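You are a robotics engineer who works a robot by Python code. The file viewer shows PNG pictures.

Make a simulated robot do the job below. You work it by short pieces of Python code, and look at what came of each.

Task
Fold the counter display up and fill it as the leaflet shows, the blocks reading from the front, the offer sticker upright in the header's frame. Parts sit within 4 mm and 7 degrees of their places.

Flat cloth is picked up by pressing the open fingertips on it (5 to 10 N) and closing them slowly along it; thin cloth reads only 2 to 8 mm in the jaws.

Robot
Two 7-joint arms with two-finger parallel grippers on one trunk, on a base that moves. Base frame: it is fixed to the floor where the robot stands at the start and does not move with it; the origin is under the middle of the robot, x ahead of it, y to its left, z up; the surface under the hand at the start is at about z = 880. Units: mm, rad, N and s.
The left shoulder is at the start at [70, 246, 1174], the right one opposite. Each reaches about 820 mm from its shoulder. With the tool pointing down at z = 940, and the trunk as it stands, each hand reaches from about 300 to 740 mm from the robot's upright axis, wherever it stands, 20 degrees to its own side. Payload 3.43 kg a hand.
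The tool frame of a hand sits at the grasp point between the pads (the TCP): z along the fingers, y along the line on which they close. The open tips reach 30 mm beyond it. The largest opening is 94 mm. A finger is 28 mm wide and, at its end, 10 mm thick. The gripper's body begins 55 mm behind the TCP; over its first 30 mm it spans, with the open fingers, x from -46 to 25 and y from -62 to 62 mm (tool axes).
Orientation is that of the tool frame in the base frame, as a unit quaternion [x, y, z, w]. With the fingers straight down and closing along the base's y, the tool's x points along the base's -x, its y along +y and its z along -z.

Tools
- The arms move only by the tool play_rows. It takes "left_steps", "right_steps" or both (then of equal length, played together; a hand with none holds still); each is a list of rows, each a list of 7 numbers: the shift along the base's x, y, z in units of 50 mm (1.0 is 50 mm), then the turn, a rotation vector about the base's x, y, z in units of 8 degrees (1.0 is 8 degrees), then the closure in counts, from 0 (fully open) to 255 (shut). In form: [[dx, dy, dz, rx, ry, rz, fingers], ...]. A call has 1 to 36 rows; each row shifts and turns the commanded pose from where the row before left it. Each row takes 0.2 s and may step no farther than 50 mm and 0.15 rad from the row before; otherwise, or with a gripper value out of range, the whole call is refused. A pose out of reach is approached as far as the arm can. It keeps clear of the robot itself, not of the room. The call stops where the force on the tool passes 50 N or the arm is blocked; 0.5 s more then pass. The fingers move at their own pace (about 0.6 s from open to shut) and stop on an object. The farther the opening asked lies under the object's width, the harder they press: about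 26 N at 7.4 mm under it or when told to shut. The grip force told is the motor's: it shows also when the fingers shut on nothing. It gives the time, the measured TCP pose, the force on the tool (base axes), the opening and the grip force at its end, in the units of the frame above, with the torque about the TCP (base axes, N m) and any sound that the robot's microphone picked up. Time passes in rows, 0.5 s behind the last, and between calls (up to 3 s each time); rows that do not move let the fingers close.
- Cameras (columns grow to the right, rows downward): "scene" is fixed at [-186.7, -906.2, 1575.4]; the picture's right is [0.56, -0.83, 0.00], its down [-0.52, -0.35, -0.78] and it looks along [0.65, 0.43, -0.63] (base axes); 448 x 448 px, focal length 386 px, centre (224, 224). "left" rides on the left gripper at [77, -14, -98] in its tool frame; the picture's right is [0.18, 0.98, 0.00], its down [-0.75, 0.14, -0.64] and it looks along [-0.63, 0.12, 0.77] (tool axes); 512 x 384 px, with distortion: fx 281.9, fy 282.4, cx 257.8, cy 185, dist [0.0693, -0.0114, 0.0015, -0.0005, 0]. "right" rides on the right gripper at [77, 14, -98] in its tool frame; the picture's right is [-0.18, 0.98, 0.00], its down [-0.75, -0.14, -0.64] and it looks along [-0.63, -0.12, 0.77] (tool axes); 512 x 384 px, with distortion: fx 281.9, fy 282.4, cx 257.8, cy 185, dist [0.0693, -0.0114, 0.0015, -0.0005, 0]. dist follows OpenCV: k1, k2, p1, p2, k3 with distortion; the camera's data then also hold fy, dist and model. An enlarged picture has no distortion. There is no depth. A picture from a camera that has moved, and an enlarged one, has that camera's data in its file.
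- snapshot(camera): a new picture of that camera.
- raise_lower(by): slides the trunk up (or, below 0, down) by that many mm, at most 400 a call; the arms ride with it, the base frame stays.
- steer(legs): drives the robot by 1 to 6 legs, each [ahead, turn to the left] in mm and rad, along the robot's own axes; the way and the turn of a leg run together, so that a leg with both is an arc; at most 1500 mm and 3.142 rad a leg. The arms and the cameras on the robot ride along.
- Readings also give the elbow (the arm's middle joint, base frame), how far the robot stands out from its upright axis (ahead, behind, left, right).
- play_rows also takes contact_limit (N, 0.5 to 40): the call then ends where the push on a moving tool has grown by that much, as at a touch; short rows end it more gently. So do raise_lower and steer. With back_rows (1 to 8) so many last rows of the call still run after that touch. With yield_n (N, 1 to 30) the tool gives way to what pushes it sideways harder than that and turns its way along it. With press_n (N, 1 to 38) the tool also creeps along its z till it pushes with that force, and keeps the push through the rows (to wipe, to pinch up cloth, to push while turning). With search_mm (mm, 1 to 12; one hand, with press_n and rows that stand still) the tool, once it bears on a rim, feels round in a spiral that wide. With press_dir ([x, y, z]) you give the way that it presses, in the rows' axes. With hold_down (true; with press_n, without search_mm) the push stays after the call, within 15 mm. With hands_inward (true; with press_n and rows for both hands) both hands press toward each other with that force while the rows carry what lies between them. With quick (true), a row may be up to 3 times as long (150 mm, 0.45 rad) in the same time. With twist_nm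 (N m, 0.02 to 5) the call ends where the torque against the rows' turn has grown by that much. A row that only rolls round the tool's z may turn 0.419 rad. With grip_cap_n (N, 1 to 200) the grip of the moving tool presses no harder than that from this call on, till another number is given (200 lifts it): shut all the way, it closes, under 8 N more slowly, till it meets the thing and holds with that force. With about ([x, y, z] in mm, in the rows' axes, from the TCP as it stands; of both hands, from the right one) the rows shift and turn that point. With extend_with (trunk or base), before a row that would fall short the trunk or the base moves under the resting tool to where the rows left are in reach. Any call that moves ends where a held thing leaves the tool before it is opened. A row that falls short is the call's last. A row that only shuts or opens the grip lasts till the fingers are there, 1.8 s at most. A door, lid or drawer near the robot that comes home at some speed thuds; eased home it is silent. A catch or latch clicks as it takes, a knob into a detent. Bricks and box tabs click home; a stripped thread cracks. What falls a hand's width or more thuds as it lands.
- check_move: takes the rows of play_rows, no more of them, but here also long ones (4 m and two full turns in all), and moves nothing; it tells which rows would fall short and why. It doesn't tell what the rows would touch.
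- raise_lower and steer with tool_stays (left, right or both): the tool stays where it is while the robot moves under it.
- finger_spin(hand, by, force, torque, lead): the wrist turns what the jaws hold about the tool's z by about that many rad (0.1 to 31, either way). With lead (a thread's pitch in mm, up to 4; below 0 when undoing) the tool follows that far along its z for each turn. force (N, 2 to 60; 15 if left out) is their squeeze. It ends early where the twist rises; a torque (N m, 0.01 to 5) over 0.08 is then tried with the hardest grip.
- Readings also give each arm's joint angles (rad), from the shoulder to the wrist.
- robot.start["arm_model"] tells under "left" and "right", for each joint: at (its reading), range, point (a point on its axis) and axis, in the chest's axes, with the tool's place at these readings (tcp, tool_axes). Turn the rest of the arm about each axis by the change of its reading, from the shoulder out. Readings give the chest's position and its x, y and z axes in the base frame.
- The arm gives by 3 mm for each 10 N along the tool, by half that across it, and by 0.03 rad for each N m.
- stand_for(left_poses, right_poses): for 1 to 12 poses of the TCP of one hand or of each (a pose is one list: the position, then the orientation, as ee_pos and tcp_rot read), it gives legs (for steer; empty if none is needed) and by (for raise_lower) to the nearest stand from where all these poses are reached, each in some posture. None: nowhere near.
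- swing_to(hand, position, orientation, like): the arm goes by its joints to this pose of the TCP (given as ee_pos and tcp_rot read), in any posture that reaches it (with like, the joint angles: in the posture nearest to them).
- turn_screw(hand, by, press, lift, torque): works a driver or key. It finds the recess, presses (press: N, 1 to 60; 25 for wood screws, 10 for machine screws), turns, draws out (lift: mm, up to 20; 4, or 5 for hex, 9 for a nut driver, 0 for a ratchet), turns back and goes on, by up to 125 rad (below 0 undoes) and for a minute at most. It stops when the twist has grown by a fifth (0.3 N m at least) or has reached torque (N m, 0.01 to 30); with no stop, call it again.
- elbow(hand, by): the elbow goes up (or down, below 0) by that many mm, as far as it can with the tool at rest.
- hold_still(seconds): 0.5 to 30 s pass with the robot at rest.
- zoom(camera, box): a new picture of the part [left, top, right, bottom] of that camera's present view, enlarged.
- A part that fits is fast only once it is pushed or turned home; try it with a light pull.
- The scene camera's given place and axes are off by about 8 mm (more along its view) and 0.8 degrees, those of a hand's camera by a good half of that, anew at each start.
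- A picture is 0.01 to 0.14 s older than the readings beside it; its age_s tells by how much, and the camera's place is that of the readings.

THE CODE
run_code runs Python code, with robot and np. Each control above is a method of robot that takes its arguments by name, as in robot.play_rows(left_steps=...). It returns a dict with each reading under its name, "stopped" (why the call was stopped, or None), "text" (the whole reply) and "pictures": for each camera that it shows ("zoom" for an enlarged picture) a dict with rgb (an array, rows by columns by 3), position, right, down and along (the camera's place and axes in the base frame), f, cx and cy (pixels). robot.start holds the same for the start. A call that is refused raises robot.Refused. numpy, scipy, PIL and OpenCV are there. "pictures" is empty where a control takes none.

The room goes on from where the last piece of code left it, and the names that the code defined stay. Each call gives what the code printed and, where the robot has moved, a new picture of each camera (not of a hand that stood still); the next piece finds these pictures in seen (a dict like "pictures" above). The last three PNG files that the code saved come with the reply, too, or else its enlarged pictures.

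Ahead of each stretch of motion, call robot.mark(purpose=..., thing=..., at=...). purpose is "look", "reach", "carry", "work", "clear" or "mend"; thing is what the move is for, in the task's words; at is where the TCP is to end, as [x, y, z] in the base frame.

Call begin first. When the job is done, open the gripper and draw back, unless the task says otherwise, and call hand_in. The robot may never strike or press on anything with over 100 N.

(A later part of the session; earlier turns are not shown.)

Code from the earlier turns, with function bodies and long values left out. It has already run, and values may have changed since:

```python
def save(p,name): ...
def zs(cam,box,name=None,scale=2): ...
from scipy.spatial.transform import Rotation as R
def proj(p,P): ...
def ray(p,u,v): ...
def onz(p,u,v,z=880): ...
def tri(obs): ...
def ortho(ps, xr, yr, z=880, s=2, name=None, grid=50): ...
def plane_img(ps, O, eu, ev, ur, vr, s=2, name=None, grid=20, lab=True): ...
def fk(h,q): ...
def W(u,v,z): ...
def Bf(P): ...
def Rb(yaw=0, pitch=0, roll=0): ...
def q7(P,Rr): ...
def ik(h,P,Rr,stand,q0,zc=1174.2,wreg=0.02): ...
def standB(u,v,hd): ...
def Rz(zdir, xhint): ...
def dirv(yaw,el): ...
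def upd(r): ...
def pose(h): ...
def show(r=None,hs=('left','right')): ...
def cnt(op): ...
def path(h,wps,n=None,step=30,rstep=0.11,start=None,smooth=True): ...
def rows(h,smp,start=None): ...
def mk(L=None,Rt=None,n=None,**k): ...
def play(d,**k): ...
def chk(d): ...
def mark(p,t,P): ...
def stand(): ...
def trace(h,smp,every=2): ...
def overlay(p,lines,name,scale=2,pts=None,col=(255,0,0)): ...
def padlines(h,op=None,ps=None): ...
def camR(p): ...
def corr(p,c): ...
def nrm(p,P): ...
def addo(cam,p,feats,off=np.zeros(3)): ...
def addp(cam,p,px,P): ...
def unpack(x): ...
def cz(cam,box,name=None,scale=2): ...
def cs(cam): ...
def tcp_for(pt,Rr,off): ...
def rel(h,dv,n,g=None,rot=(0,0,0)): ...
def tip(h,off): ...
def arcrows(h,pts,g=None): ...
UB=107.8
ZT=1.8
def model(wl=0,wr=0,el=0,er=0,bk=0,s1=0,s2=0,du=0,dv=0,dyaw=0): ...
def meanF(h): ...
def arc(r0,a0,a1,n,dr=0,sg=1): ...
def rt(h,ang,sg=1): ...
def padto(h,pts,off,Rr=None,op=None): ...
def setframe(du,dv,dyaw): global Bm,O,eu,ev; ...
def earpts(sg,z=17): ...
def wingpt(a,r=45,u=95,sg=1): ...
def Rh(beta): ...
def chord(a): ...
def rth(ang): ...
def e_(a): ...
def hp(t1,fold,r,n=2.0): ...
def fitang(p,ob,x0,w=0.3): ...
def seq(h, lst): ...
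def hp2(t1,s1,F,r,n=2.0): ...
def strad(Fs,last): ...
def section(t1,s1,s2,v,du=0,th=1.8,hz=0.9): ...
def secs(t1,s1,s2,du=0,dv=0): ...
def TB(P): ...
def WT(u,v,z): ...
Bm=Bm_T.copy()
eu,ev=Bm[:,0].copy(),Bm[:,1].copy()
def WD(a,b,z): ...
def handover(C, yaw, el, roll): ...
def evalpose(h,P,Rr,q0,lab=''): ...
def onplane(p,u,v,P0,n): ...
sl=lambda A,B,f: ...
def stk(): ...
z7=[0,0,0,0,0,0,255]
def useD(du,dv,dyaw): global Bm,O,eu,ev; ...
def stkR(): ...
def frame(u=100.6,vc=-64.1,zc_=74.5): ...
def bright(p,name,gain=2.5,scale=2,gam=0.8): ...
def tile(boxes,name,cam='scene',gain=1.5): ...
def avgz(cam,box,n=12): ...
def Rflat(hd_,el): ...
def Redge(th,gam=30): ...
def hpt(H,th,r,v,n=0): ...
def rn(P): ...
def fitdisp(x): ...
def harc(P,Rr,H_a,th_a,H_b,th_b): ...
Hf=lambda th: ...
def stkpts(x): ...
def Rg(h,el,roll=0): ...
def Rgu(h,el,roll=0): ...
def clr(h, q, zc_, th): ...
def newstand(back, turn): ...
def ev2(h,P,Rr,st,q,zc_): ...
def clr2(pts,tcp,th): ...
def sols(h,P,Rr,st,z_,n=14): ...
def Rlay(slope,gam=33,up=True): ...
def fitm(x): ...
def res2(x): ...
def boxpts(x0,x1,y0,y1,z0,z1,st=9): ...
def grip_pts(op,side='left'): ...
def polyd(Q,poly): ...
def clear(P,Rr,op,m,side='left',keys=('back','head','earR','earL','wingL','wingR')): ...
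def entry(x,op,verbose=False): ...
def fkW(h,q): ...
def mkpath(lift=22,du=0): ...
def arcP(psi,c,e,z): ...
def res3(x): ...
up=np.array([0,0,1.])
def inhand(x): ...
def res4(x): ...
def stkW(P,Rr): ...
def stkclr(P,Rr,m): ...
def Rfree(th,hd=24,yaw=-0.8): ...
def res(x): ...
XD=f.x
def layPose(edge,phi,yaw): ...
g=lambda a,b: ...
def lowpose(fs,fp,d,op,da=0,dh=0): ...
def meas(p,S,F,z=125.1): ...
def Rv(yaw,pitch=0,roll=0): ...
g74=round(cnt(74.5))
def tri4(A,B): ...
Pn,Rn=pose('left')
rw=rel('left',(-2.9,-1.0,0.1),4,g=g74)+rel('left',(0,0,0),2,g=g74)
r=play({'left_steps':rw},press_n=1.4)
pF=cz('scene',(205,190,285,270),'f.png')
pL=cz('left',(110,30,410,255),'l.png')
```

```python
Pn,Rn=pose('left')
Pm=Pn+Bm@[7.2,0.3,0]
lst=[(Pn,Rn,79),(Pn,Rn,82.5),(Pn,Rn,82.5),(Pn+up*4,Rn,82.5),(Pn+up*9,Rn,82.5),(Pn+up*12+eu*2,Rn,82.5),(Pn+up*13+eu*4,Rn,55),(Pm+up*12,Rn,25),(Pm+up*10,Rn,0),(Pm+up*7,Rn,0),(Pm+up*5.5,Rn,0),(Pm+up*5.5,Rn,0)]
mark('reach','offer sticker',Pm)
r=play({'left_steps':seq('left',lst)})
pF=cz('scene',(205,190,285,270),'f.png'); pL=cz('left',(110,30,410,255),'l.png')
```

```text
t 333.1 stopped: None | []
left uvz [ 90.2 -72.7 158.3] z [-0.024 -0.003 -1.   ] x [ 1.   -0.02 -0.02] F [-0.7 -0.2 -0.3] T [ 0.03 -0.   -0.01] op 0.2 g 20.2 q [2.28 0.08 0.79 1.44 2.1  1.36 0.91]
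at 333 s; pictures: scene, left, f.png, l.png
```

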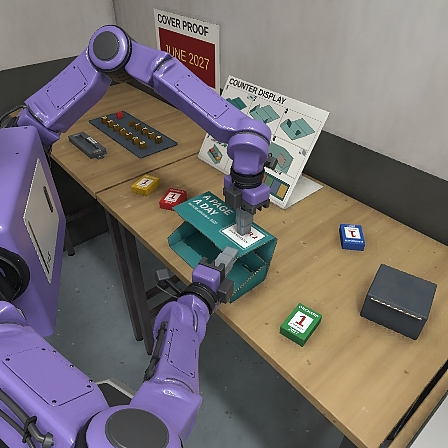

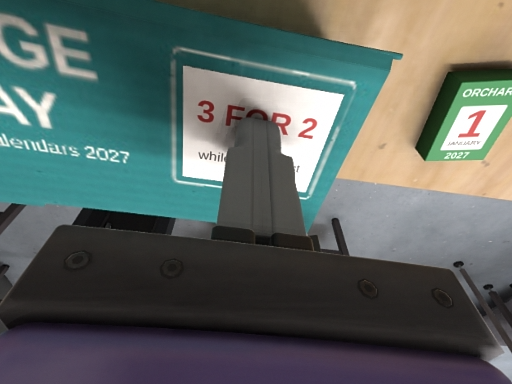

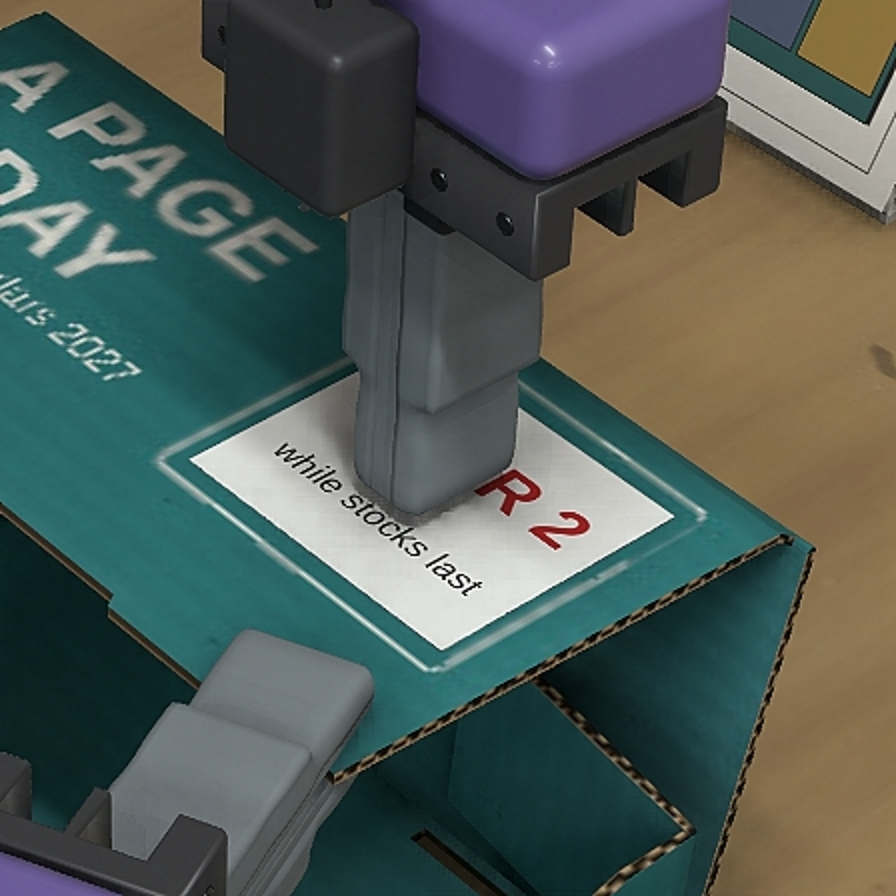

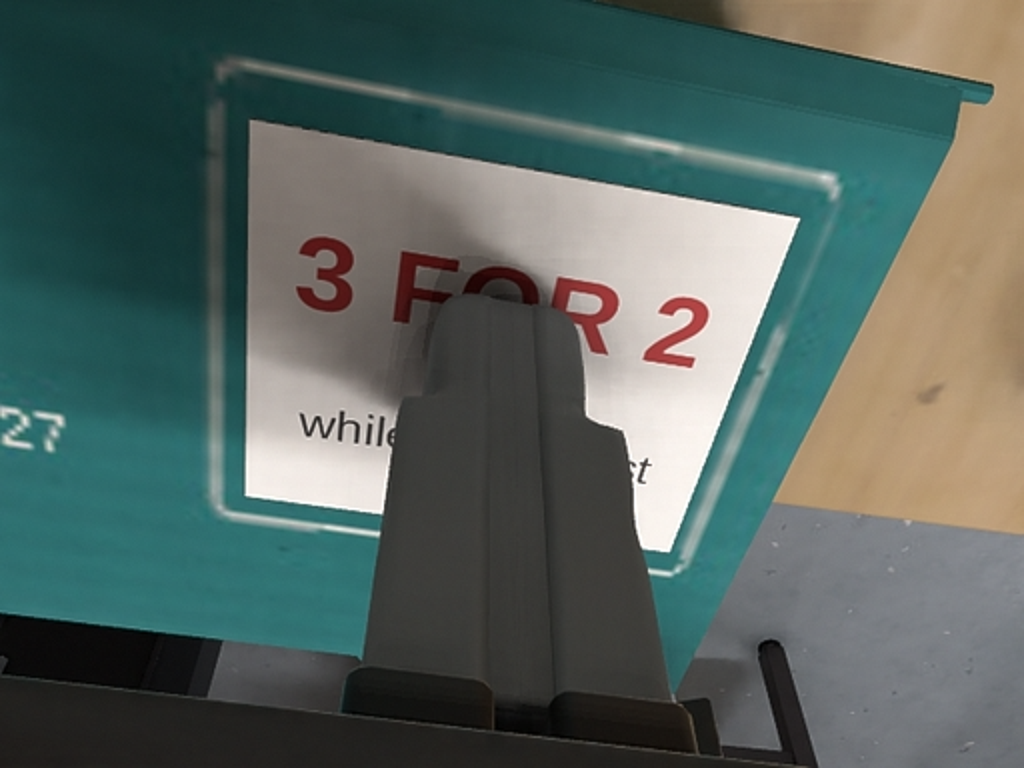

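```python
mark('work','offer sticker',W(90,-72.5,152))
r=play({'left_steps':[z7]*12},press_n=7,hold_down=True); print([l for l in r['text'].split('\n') if 'heard' in l or 'press' in l]); show(hs=('right',))
pF=cz('scene',(190,190,300,300),'f.png'); pL=cz('left',(110,30,410,255),'l.png')
```

```text
t 335.6 stopped: None | ['left_mean force: [0.41, -0.27, 4.85]', 'right_mean force: [-0.35, 0.04, 0.04]']
left uvz [ 90.4 -71.5 152.1] z [-0.026 -0.003 -1.   ] x [ 1.   -0.02 -0.03] F [-0.2 -0.9  7. ] T [0.03 0.08 0.  ] op 0.2 g 19.5 q [2.27 0.09 0.79 1.45 2.09 1.34 0.92]
['left_still pressing with: 7']
right uvz [   2.4 -111.9  123.8] z [ 0.92   0.392 -0.014] x [-0.39  0.92  0.01] F [-0.6  0.6 -0.5] T [ 0.04  0.31 -0.07] op 2.1 g 25.9 q [ 1.73  0.96  0.82  2.28 -1.28  0.82  0.65]
at 336 s; pictures: scene, left, f.png, l.png
```

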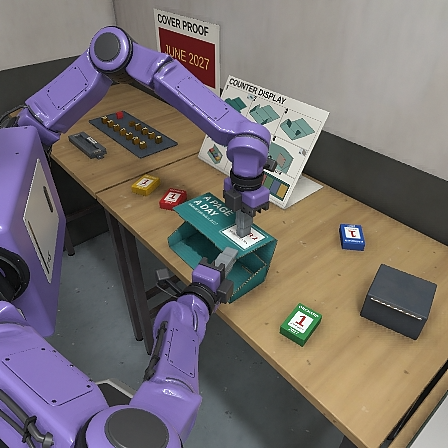

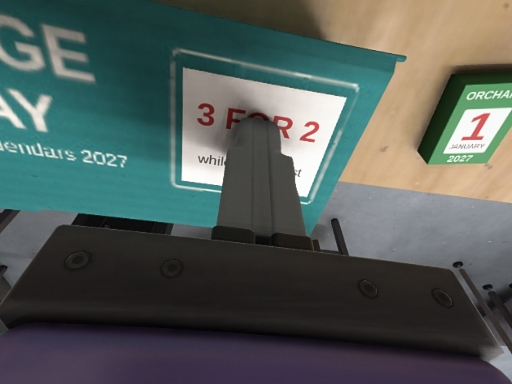

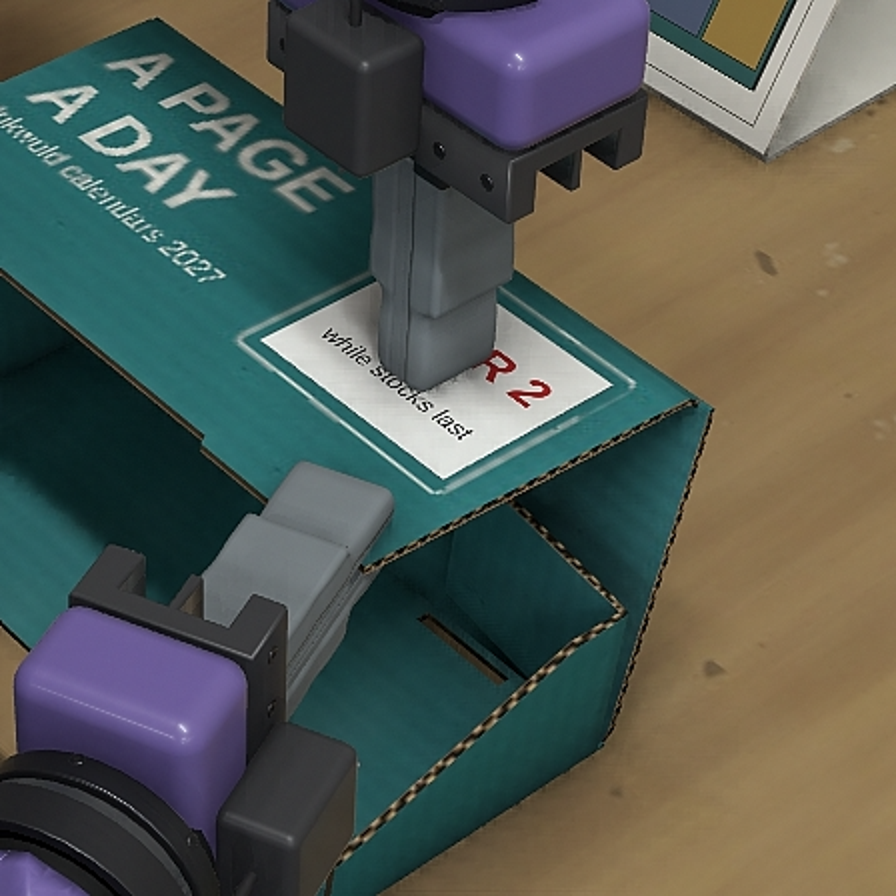

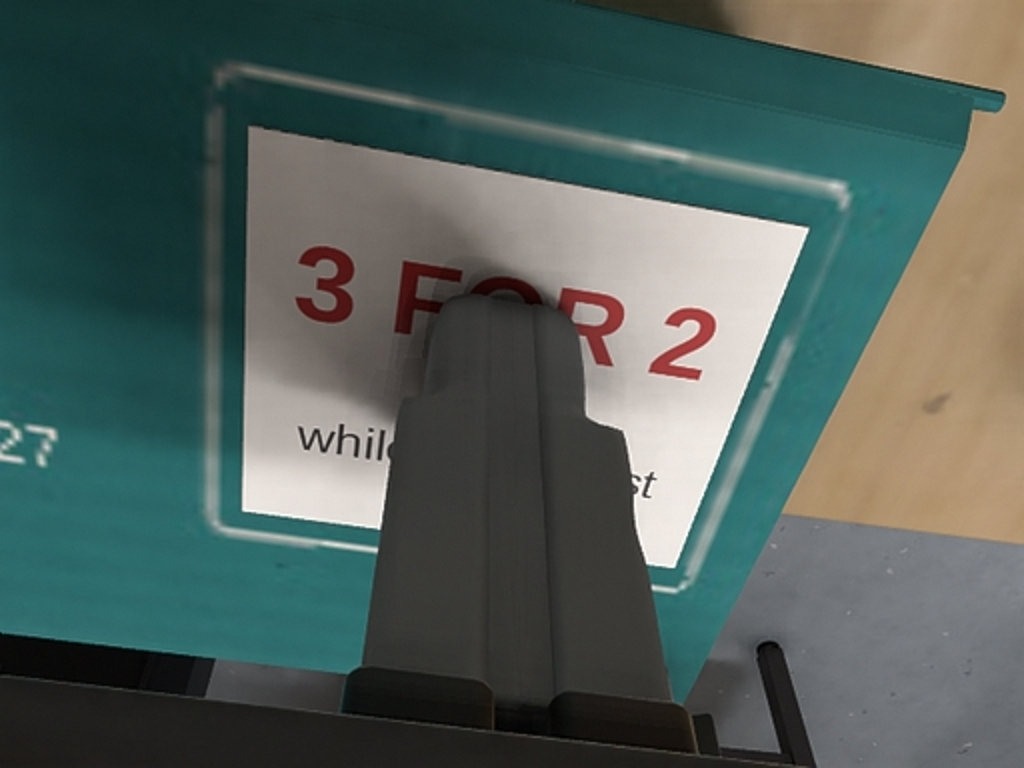

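```python
r=play({'left_steps':[z7]*12},press_n=15); print([l for l in r['text'].split('\n') if 'heard' in l or 'press' in l]); show(hs=('right',))
pF=cz('scene',(190,190,300,300),'f.png'); pL=cz('left',(110,30,410,255),'l.png')
```

```text
t 338.2 stopped: None | ['left_mean force: [1.19, 0.25, 13.98]', 'right_mean force: [-0.13, -0.84, -2.43]']
left uvz [ 90.2 -71.4 151.6] z [-0.021 -0.007 -1.   ] x [ 1.   -0.02 -0.02] F [ 1.1  1.6 15.8] T [ 0.03  0.09 -0.01] op 0.2 g 20.0 q [2.27 0.09 0.79 1.45 2.09 1.34 0.92]
[]
right uvz [   2.2 -111.9  123.4] z [ 0.92   0.393 -0.016] x [-0.39  0.92  0.01] F [ 0.  -1.2 -2.8] T [ 0.01  0.38 -0.07] op 2.1 g 26.1 q [ 1.73  0.96  0.82  2.28 -1.28  0.82  0.65]
at 338 s; pictures: scene, f.png, l.png
```

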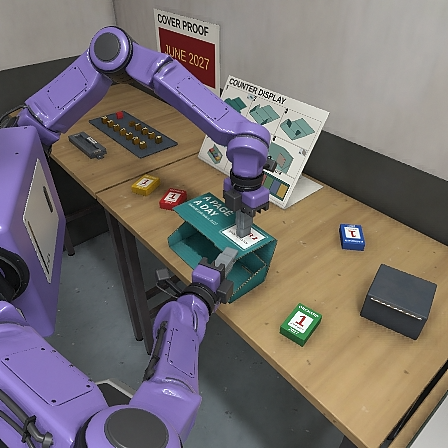

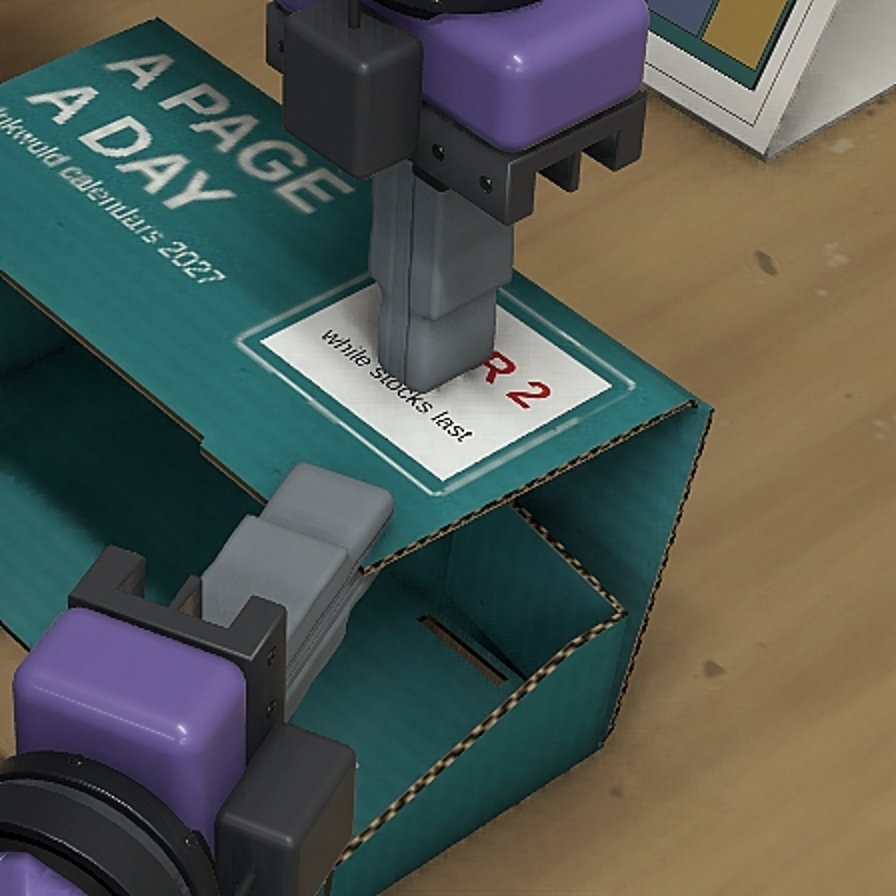

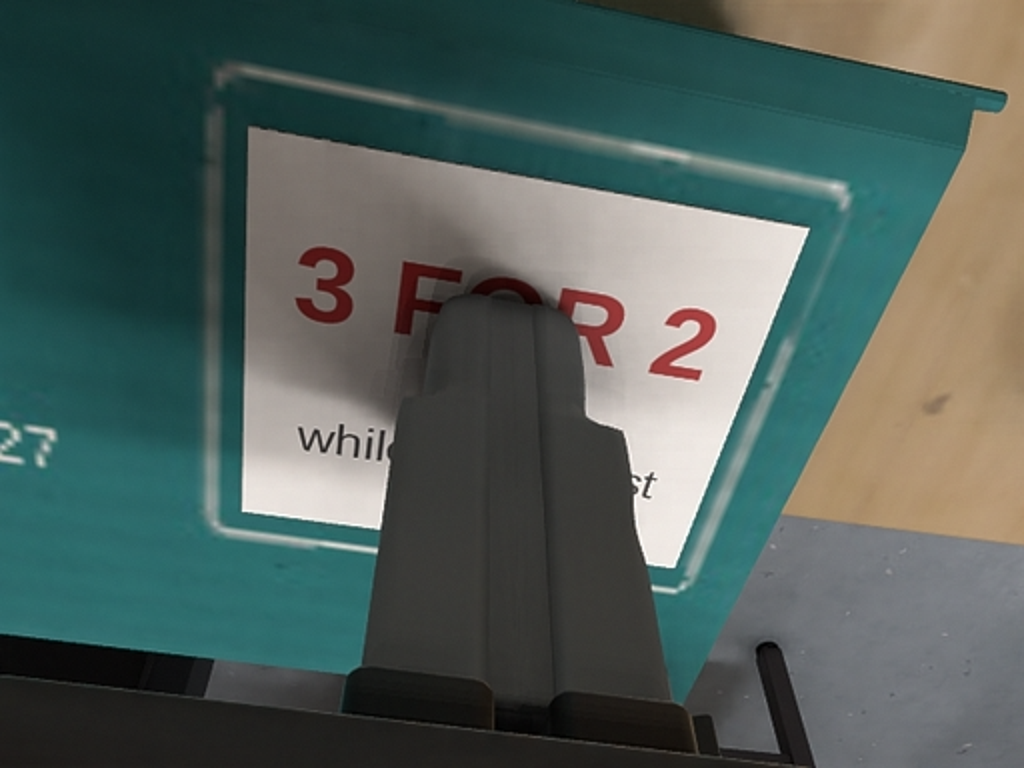

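```python
rw=rel('left',(0,0,2.5),2)+[z7]*4+rel('left',(0,3.0,0),4)+[z7]*3
r=play({'left_steps':rw},press_n=2); print([l for l in r['text'].split('\n') if 'heard' in l or 'press' in l]); show(hs=('right',))
pF=cz('scene',(190,190,300,300),'f.png'); pL=cz('left',(110,30,410,255),'l.png')
```

```text
t 341.0 stopped: None | ['left_mean force: [-0.67, -1.96, 2.25]', 'right_mean force: [0.68, 1.93, 0.01]']
left uvz [ 90.5 -70.3 153.5] z [-0.024 -0.003 -1.   ] x [ 1.   -0.02 -0.02] F [-0.3 -1.9  2.4] T [-0.05  0.04  0.03] op 0.2 g 19.2 q [2.27 0.1  0.79 1.46 2.09 1.34 0.92]
[]
right uvz [   2.7 -111.3  124.3] z [ 0.918  0.397 -0.014] x [-0.4   0.92  0.  ] F [ 0.6  1.4 -0.3] T [-0.01  0.18  0.08] op 2.1 g 25.9 q [ 1.73  0.96  0.83  2.27 -1.29  0.81  0.65]
at 341 s; pictures: scene, f.png, l.png
```

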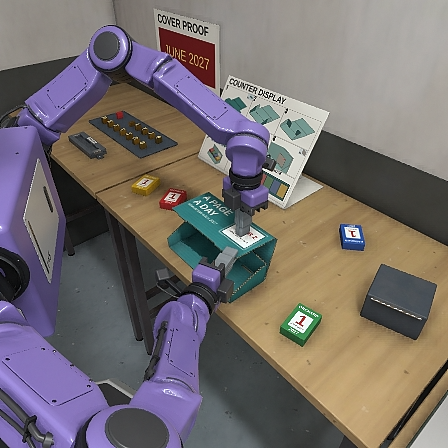

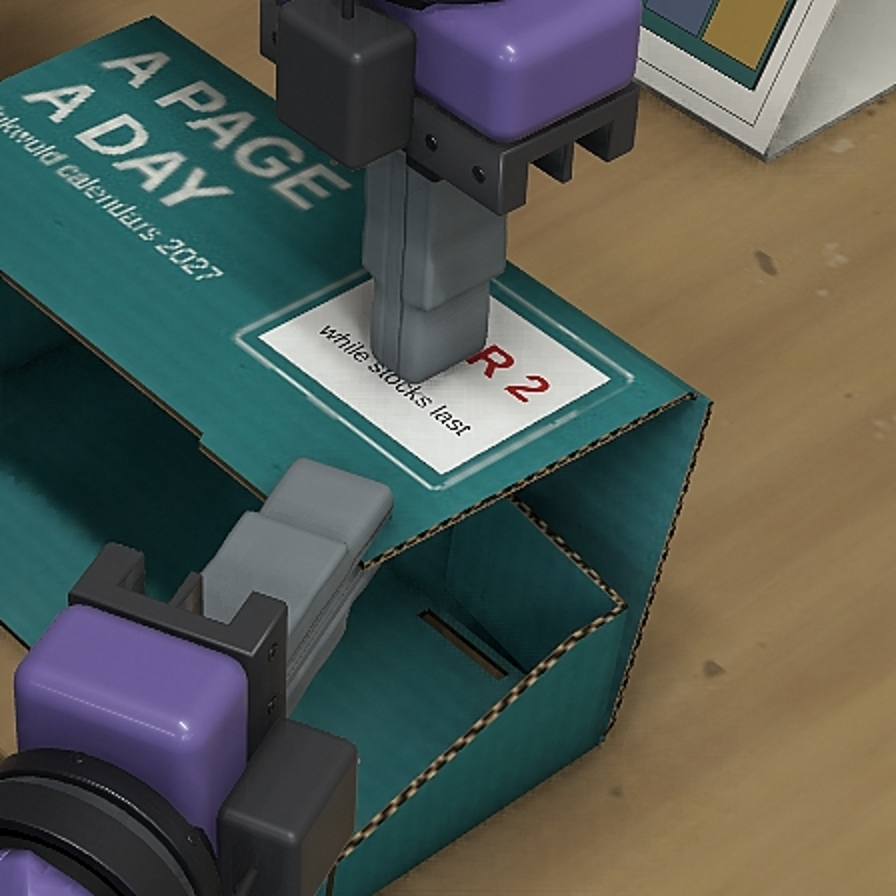

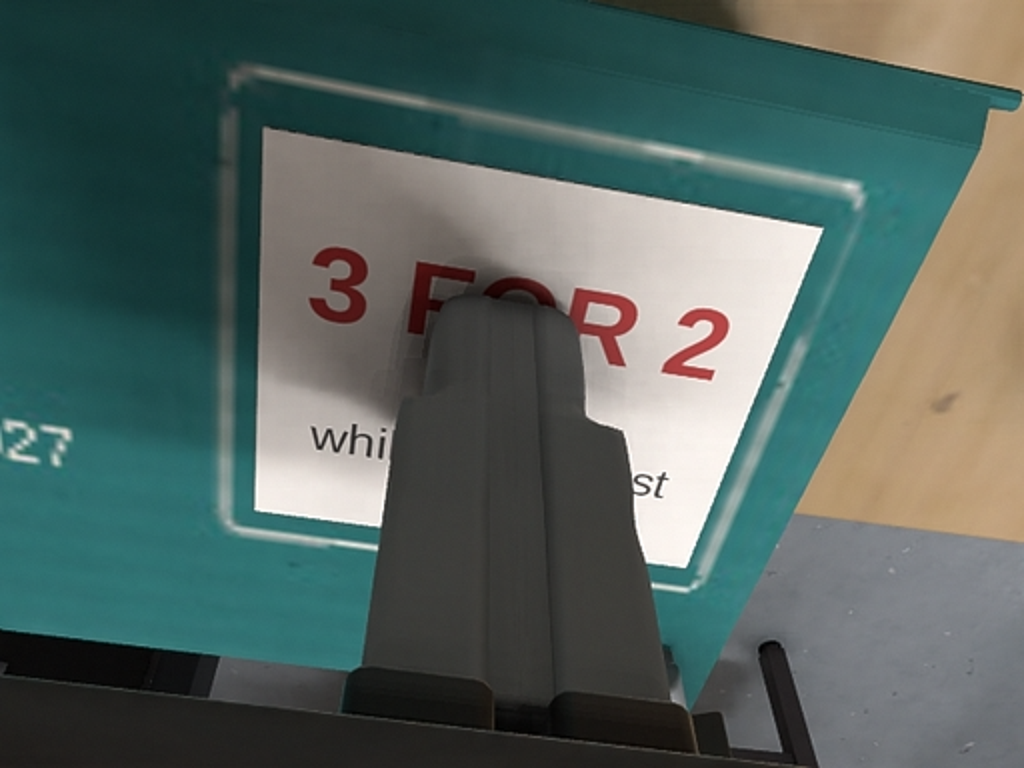

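```python
pS=cz('scene',(160,170,300,310),'s.png')
m=fitm(XD); overlay(pS,[m[k] for k in('floor','wingL','wingR','earR','back','head')],'o.png')
pR=cs('right'); overlay(pR,[m[k] for k in('floor','wingL','wingR','earR','back','head')],'r.png')
```

```text
at 341 s; pictures: s.png, o.png, r.png
```

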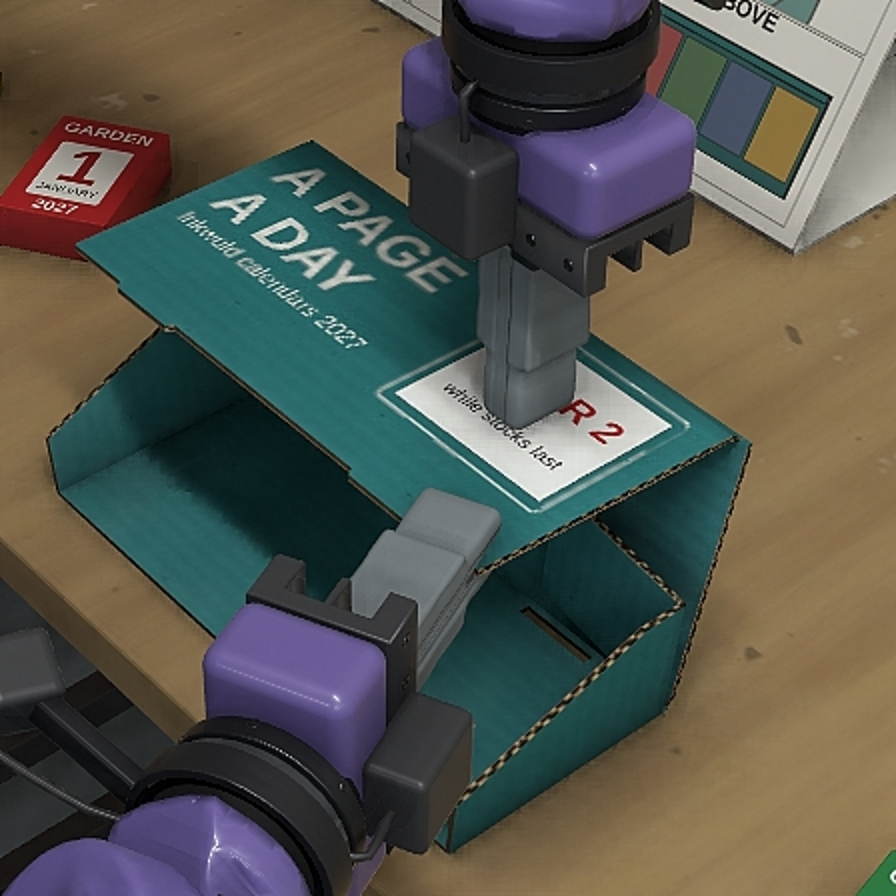

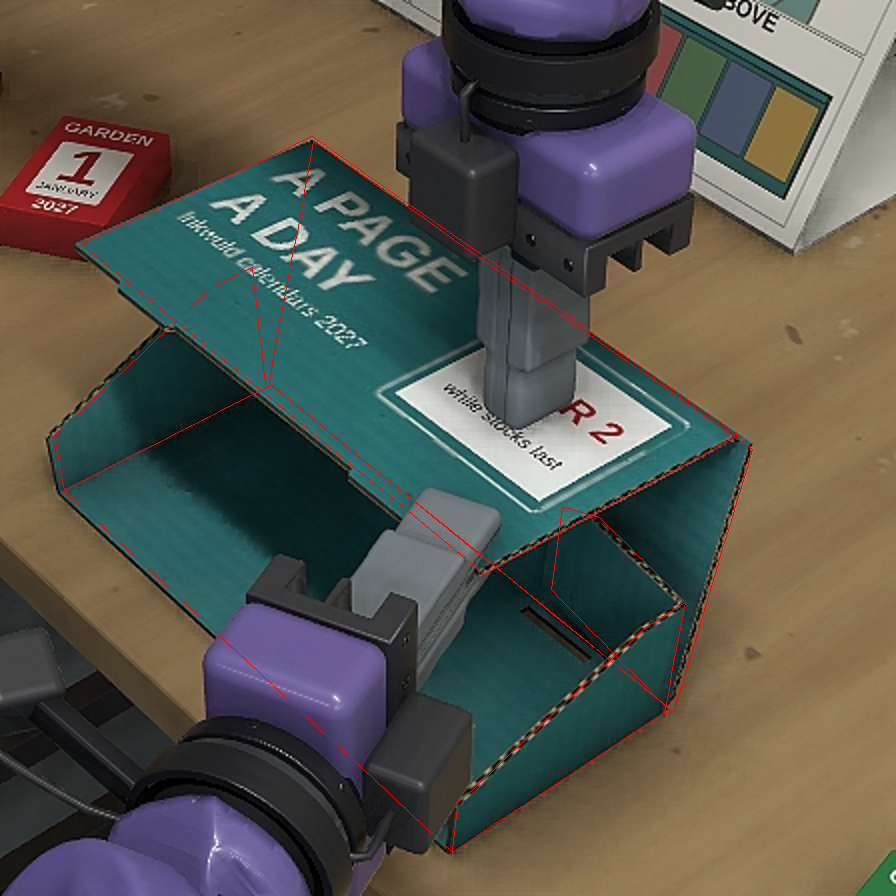

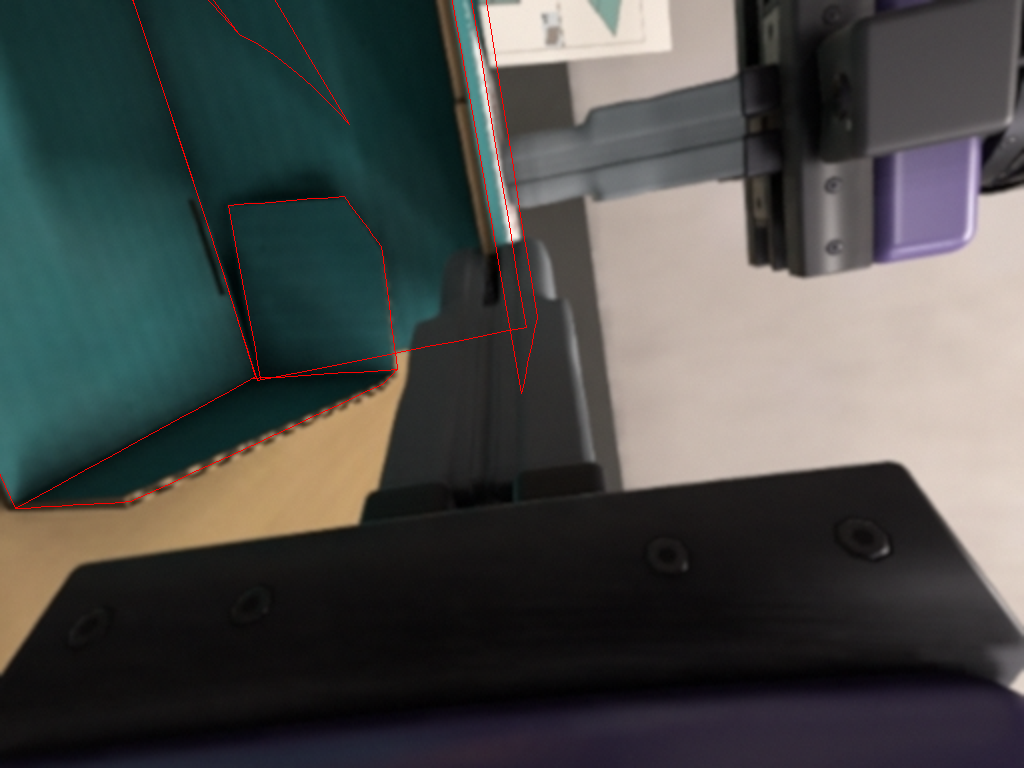

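```python
useD(8+4.4,-3.6,-1.0)
def Rm(beta): return Rh(beta)*R.from_euler('z',180,degrees=True)   # mirrored: tool y toward the front
def hinge(t1,th):
    sp=(t1+(270-th))/2
    return np.array([UB+118.5*np.cos(np.radians(t1))+7*np.cos(np.radians(sp)),ZT+118.5*np.sin(np.radians(t1))+7*np.sin(np.radians(sp))])
print(hinge(76.3,90))
R15=Rm(15); Pst=tcp_for(hpt(hinge(76.3,90),90,81,0,n=2.2),R15,(0,47,30)); print(np.round(Bf(Pst),1),np.round(Bf(Pst+R15.apply([0,-47,30])),1))
Pn,Rn=pose('left'); z15=R15.apply([0,0,1])
wL=[(Pn+up*12,Rn,0),(Pn+Bm@[6,22,38],sl(Rn,R15,0.3),45),(Pst-z15*42,sl(Rn,R15,0.92),94),(Pst-z15*14,R15,94)]
sL=path('left',wL,step=25,rstep=0.12)+[(Pst-z15*4,R15,0),(Pst,R15,0)]
m=model(85,85,90,86,76.3,50,53.7)
for P,Rr,g_ in sL: print(np.round(Bf(P)),[(float(a),b) for a,b in clear(P,Rr,94*(1-g_/255),m).values()])
d={'left_steps':rows('left',sL)}; c=chk(d)
```

```text
[131.54126372 122.43334452]
[103.7   0.  141.4] [141.3   0.  100.3]
[ 87. -65. 171.] [(16.8, 'head'), (100.8, 'head')]
[ 88. -60. 181.] [(25.8, 'head'), (108.9, 'head')]
[ 90. -53. 187.] [(31.7, 'head'), (114.1, 'head')]
[ 92. -46. 191.] [(34.3, 'head'), (116.7, 'head')]
[ 94. -41. 191.] [(33.8, 'head'), (116.2, 'head')]
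[ 97. -35. 191.] [(32.6, 'head'), (115.3, 'head')]
[100. -29. 191.] [(31.2, 'head'), (114.4, 'head')]
[104. -23. 190.] [(30.0, 'head'), (113.3, 'head')]
[108. -17. 189.] [(28.7, 'head'), (111.9, 'head')]
[111. -11. 188.] [(27.4, 'head'), (110.9, 'head')]
[113.  -6. 186.] [(26.2, 'head'), (109.9, 'head')]
[115.  -2. 184.] [(25.7, 'head'), (108.3, 'head')]
[114.   0. 181.] [(24.8, 'head'), (105.4, 'head')]
[107.   0. 155.] [(8.2, 'back'), (78.6, 'head')]
[105.   0. 145.] [(4.5, 'head'), (68.6, 'head')]
[104.   0. 141.] [(0.7, 'head'), (64.6, 'head')]
16 rows: every row is in reach
at 341 s; pictures: scene
```

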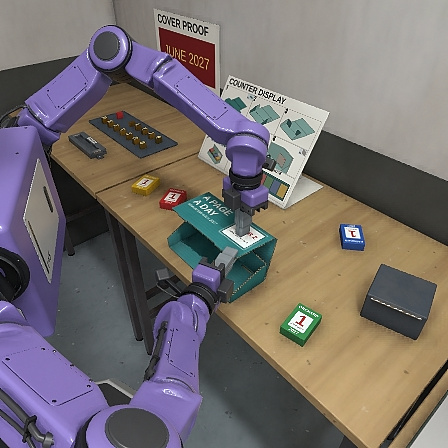

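```python
mark('reach','header',Pst)
sL=[(Pn+up*6,Rn,255)]+sL
r=play({'left_steps':rows('left',sL)}); show(hs=('right',))
pS=cz('scene',(170,160,300,290),'s.png'); pL=cs('left'); overlay(pL,[m[k] for k in('back','head')],'l.png')
```

```text
t 344.8 stopped: None | []
left uvz [101.7   0.6 141.9] z [-0.257  0.002 -0.967] x [-0. -1. -0.] F [ 0.4 -1.2  0.9] T [-0.04  0.04  0.01] op 94.1 g 0.1 q [ 2.12  0.38  0.91  1.5   1.94  1.57 -0.83]
right uvz [   1.4 -109.5  124.1] z [ 0.912  0.41  -0.003] x [-0.41  0.91  0.01] F [ 0.8 -0.7  0.4] T [ 0.02  0.02 -0.02] op 2.1 g 25.9 q [ 1.73  0.96  0.83  2.28 -1.3   0.82  0.65]
at 345 s; pictures: scene, left, s.png, l.png
```

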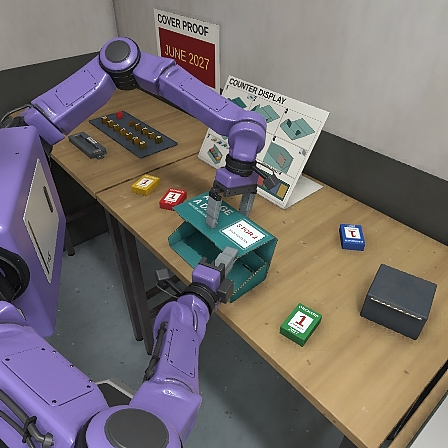

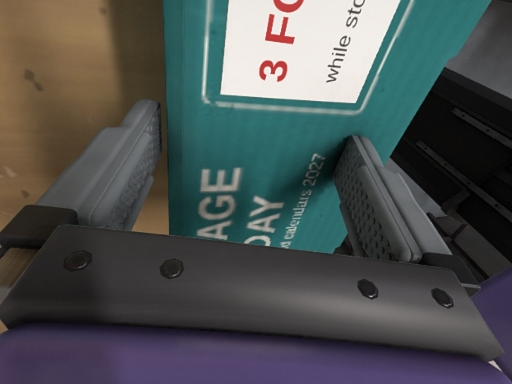

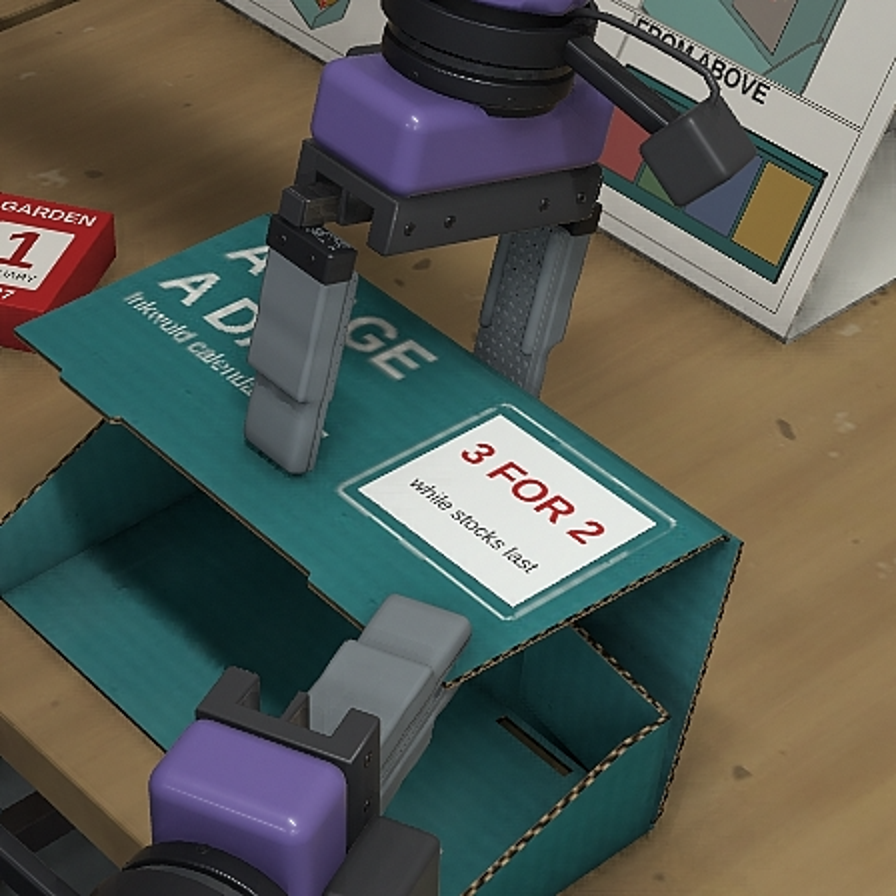

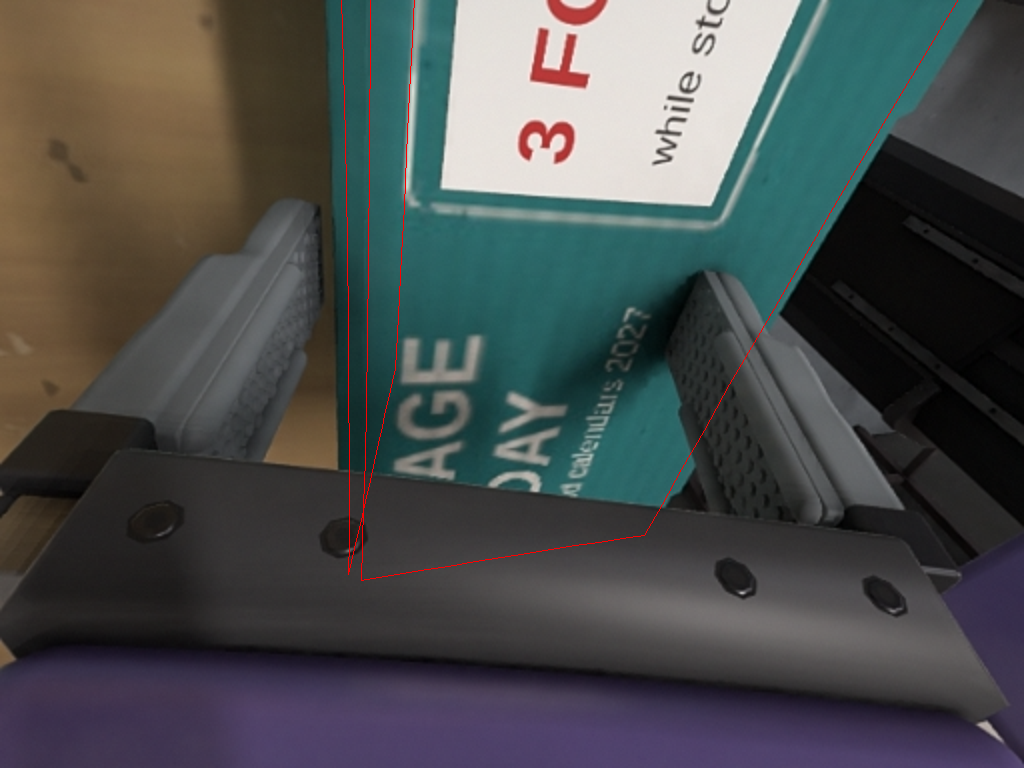

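```python
def stradP(th,last):
    t1=np.interp(th,[25,45,90],[90,87.5,76.3]); r_=np.interp(th,[0,90],[75,82]); bb=np.interp(th,[30,90],[0,15])
    pn=hpt(hinge(t1,th),th,r_,0,n=1.4); b=np.radians(bb); yv=np.array([np.cos(b),-np.sin(b)]); zv=np.array([-np.sin(b),-np.cos(b)])
    t=np.radians(t1); ss=np.linspace(30,119.5,60); Q=np.stack([UB+ss*np.cos(t)+1.4*np.sin(t),ZT+ss*np.sin(t)-1.4*np.cos(t)],1)-pn[[0,2]]
    hgt=-Q@zv; ok=hgt>=0; op=min(94,np.max((Q@yv+np.where(hgt>20,2.2,0))[ok])+0.3)
    if abs(op-last)<3.2: op=last
    Rr=Rm(bb); return (tcp_for(pn,Rr,(0,op/2,30)),Rr,op)
last=94; CL=[]
ths=[88,84,79,73,67,61,55,50,45,40,35,30,25,20,16,12,9,6,3.5]
for th in ths:
    x=stradP(th,last); last=x[2]; CL.append(x); print(th,np.round(Bf(x[0]),1),round(last,1),'near',np.round(Bf(x[0]+x[1].apply([0,last/2,30])),1),'far',np.round(Bf(x[0]+x[1].apply([0,-last/2,30])),1))
Pn,Rn=pose('left'); Pr,Rr0=pose('right'); zr_=Rr0.apply([0,0,1])
Rview=Rflat(32,22); Pview=W(-62,-128,112)
rl=[(Pr,Rr0,12),(Pr,Rr0,24),(Pr-zr_*8,Rr0,24),(Pr-zr_*24,Rr0,24)]
for f_ in(0.2,0.45,0.7,0.9,1): rl.append((Pr-zr_*24+(Pview-Pr+zr_*24)*f_,sl(Rr0,Rview,f_),24))
ll=[(Pn,Rn,94)]*4+CL[:10]; rl+=[rl[-1]]*(len(ll)-len(rl))
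d={'left_steps':seq('left',ll),'right_steps':seq('right',rl)}; c=chk(d)
```

```text
88 [ 98.    0.  139.3] 86.6 near [ 48.6   0.  121.1] far [132.4   0.   99.4]
84 [ 96.1   0.  134.8] 86.6 near [ 46.9   0.  115.7] far [131.2   0.   95.5]
79 [ 94.1  -0.  129.1] 86.6 near [ 45.5  -0.  109. ] far [130.1  -0.   90.6]
73 [ 90.5  -0.  122.9] 82.3 near [ 44.5  -0.  101.1] far [125.3  -0.   85.7]
67 [ 88.1  -0.  116.6] 79.0 near [44.3 -0.  93.4] far [122.3   0.   80.7]
61 [ 86.4  -0.  110.6] 75.4 near [44.9 -0.  86. ] far [119.7  -0.   75.8]
55 [ 85.1   0.  105. ] 71.4 near [46.3  0.  79. ] far [117.3   0.   71.2]
50 [ 84.4  -0.  100.5] 67.8 near [48.  -0.  73.6] far [115.5   0.   67.7]
45 [84.  -0.  96.3] 64.1 near [50.1 -0.  68.5] far [114.    0.   64.3]
40 [84.9 -0.  92.5] 59.6 near [53.9 -0.  63.8] far [113.4   0.   61.2]
35 [86.1  0.  89. ] 54.9 near [58.   0.  59.6] far [112.9   0.   58.4]
30 [87.7  0.  85.9] 50.5 near [62.5  0.  55.9] far [113.    0.   55.9]
25 [89.4  0.  82.7] 44.5 near [67.2  0.  52.7] far [111.7  -0.   52.7]
20 [92.6  0.  80.1] 38.3 near [73.4  0.  50.1] far [111.7   0.   50.1]
16 [95.1  0.  78.4] 33.2 near [78.5  0.  48.4] far [111.7  -0.   48.4]
12 [97.7 -0.  77. ] 28.0 near [83.7 -0.  47. ] far [111.7  -0.   47. ]
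9 [99.6  0.  76.3] 24.1 near [87.6 -0.  46.3] far [111.7   0.   46.3]
6 [101.6   0.   75.8] 20.2 near [91.5  0.  45.8] far [111.7   0.   45.8]
3.5 [103.3   0.   75.5] 16.9 near [94.8  0.  45.5] far [111.7   0.   45.5]
14 rows: every row is in reach
at 345 s; pictures: scene
```

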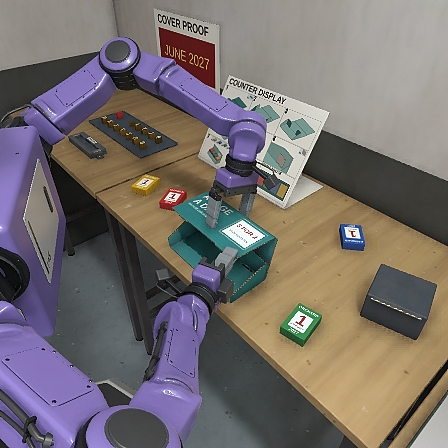

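```python
ll2=[(P,Rr,ll[max(i-1,0)][2]) for i,(P,Rr,op) in enumerate(ll)]+[ll[-1]]
d={'left_steps':seq('left',ll2),'right_steps':seq('right',rl+[rl[-1]])}
mark('work','header',CL[-1][0])
r=play(d)
m=model(85,85,90,88,88.1,71,70.9)
pS=cz('scene',(170,170,300,300),'s.png'); overlay(pS,[m[k] for k in('floor','back','head')],'s.png'); pR=cs('right'); overlay(pR,[m[k] for k in('floor','back','head')],'r.png')
```

```text
t 349.4 stopped: None | []
left uvz [86.1 -0.6 91.9] z [-0.048 -0.004 -0.999] x [ 0. -1.  0.] F [0.4 0.4 0.6] T [0.03 0.04 0.03] op 59.3 g 1.0 q [ 2.14  0.36  0.85  1.7   1.81  1.27 -0.51]
right uvz [ -61.6 -125.9  111.8] z [ 0.785  0.492 -0.375] x [-0.53  0.85 -0.  ] F [-0.  -0.3 -0.5] T [ 0.03 -0.01 -0.01] op 24.2 g 0.1 q [ 2.23  1.16  0.46  2.45 -0.82  0.26  0.55]
at 349 s; pictures: scene, right, left, s.png, r.png
```

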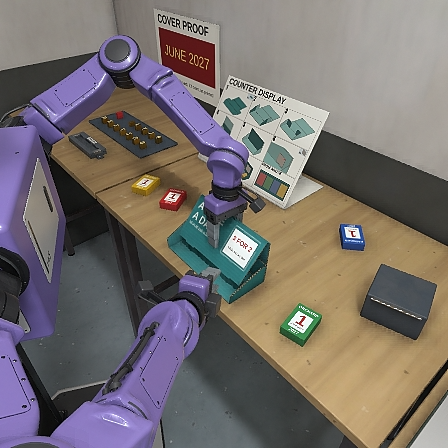

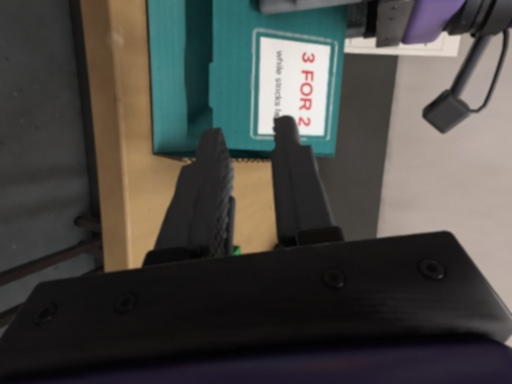

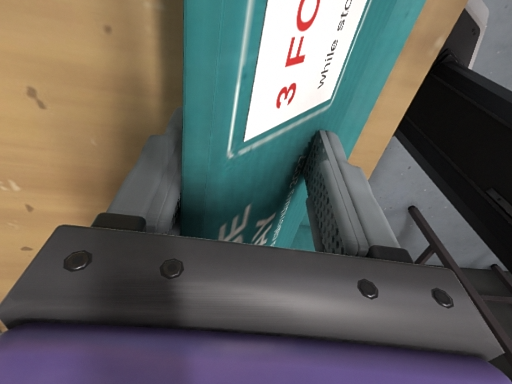

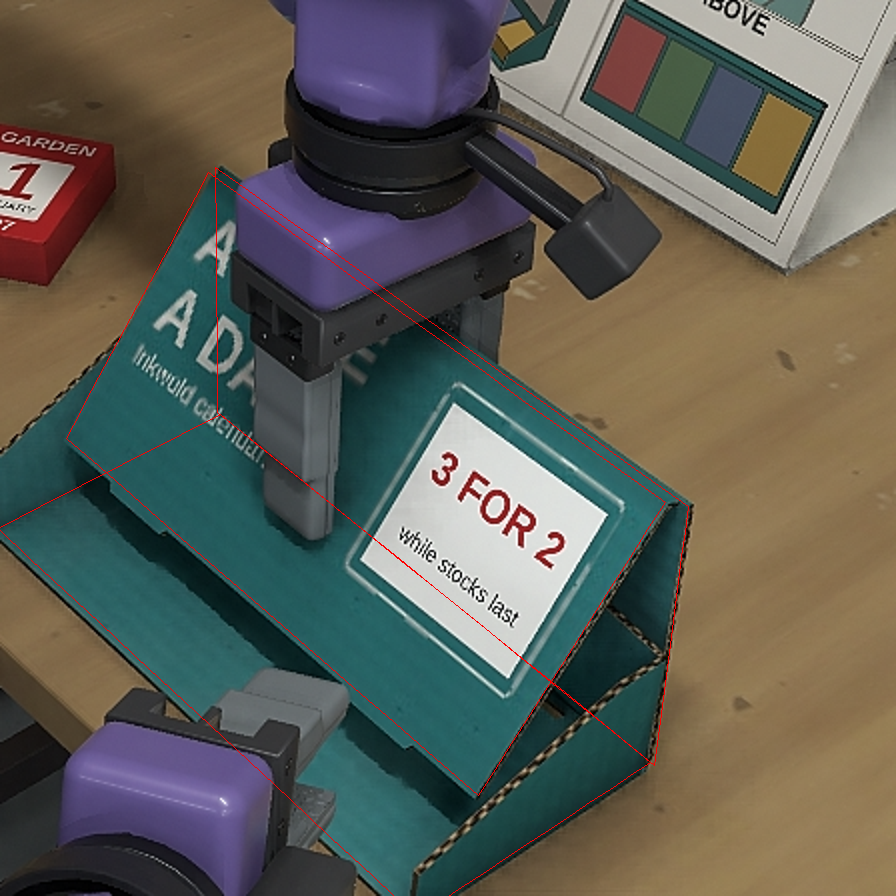

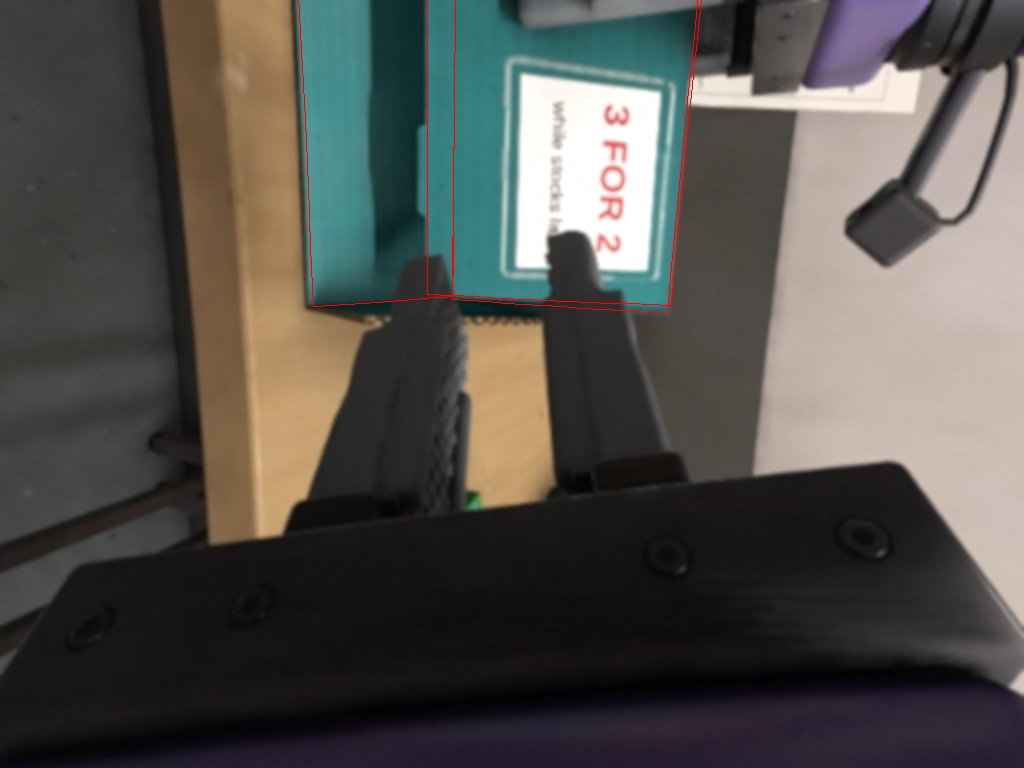

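```python
L_=[]
for uf,ur,z in ((58.5,113,89),(63,113,86),(68,111.9,83),(73.4,111.7,81),(78.5,111.7,80),(83.7,111.7,79),(88,111.7,78.5),(92,111.7,78.5),(95.8,111.5,78.5),(99.6,111.3,78.5)):
    L_.append((W((uf+ur)/2,0,z),Rm(0),ur-uf))
mark('work','header',L_[-1][0])
d={'left_steps':seq('left',L_)}; d['left_steps']+=[[0,0,0,0,0,0,d['left_steps'][-1][6]]]*3
r=play(d,contact_limit=12); print(meanF('left'),[l for l in r['text'].split('\n') if 'heard' in l])
m=model(wl=85,el=90,wr=85,er=90,bk=90,s1=90,s2=90)
hz=cz('scene',(160,180,290,310)); overlay(hz,[m[k] for k in('floor','back','head')],'a.png')
zr=cz('right',(130,0,360,175),'c.png'); zl=cz('left',(130,0,400,250),'b.png')
```

```text
t 352.2 stopped: None | ['left_mean force: [-2.18, 0.54, 6.24]', 'right_mean force: [0.19, -0.06, -0.12]']
left uvz [103.   -0.   80.6] z [-0.023  0.002 -1.   ] x [-0. -1. -0.] F [-2.5 -0.6  5.6] T [-0.06  0.88 -0.01] op 23.4 g 23.1 q [ 2.11  0.34  0.83  1.65  1.79  1.25 -0.52]
[-2.24 -0.09  6.24] []
at 352 s; pictures: scene, left, a.png, c.png, b.png
```

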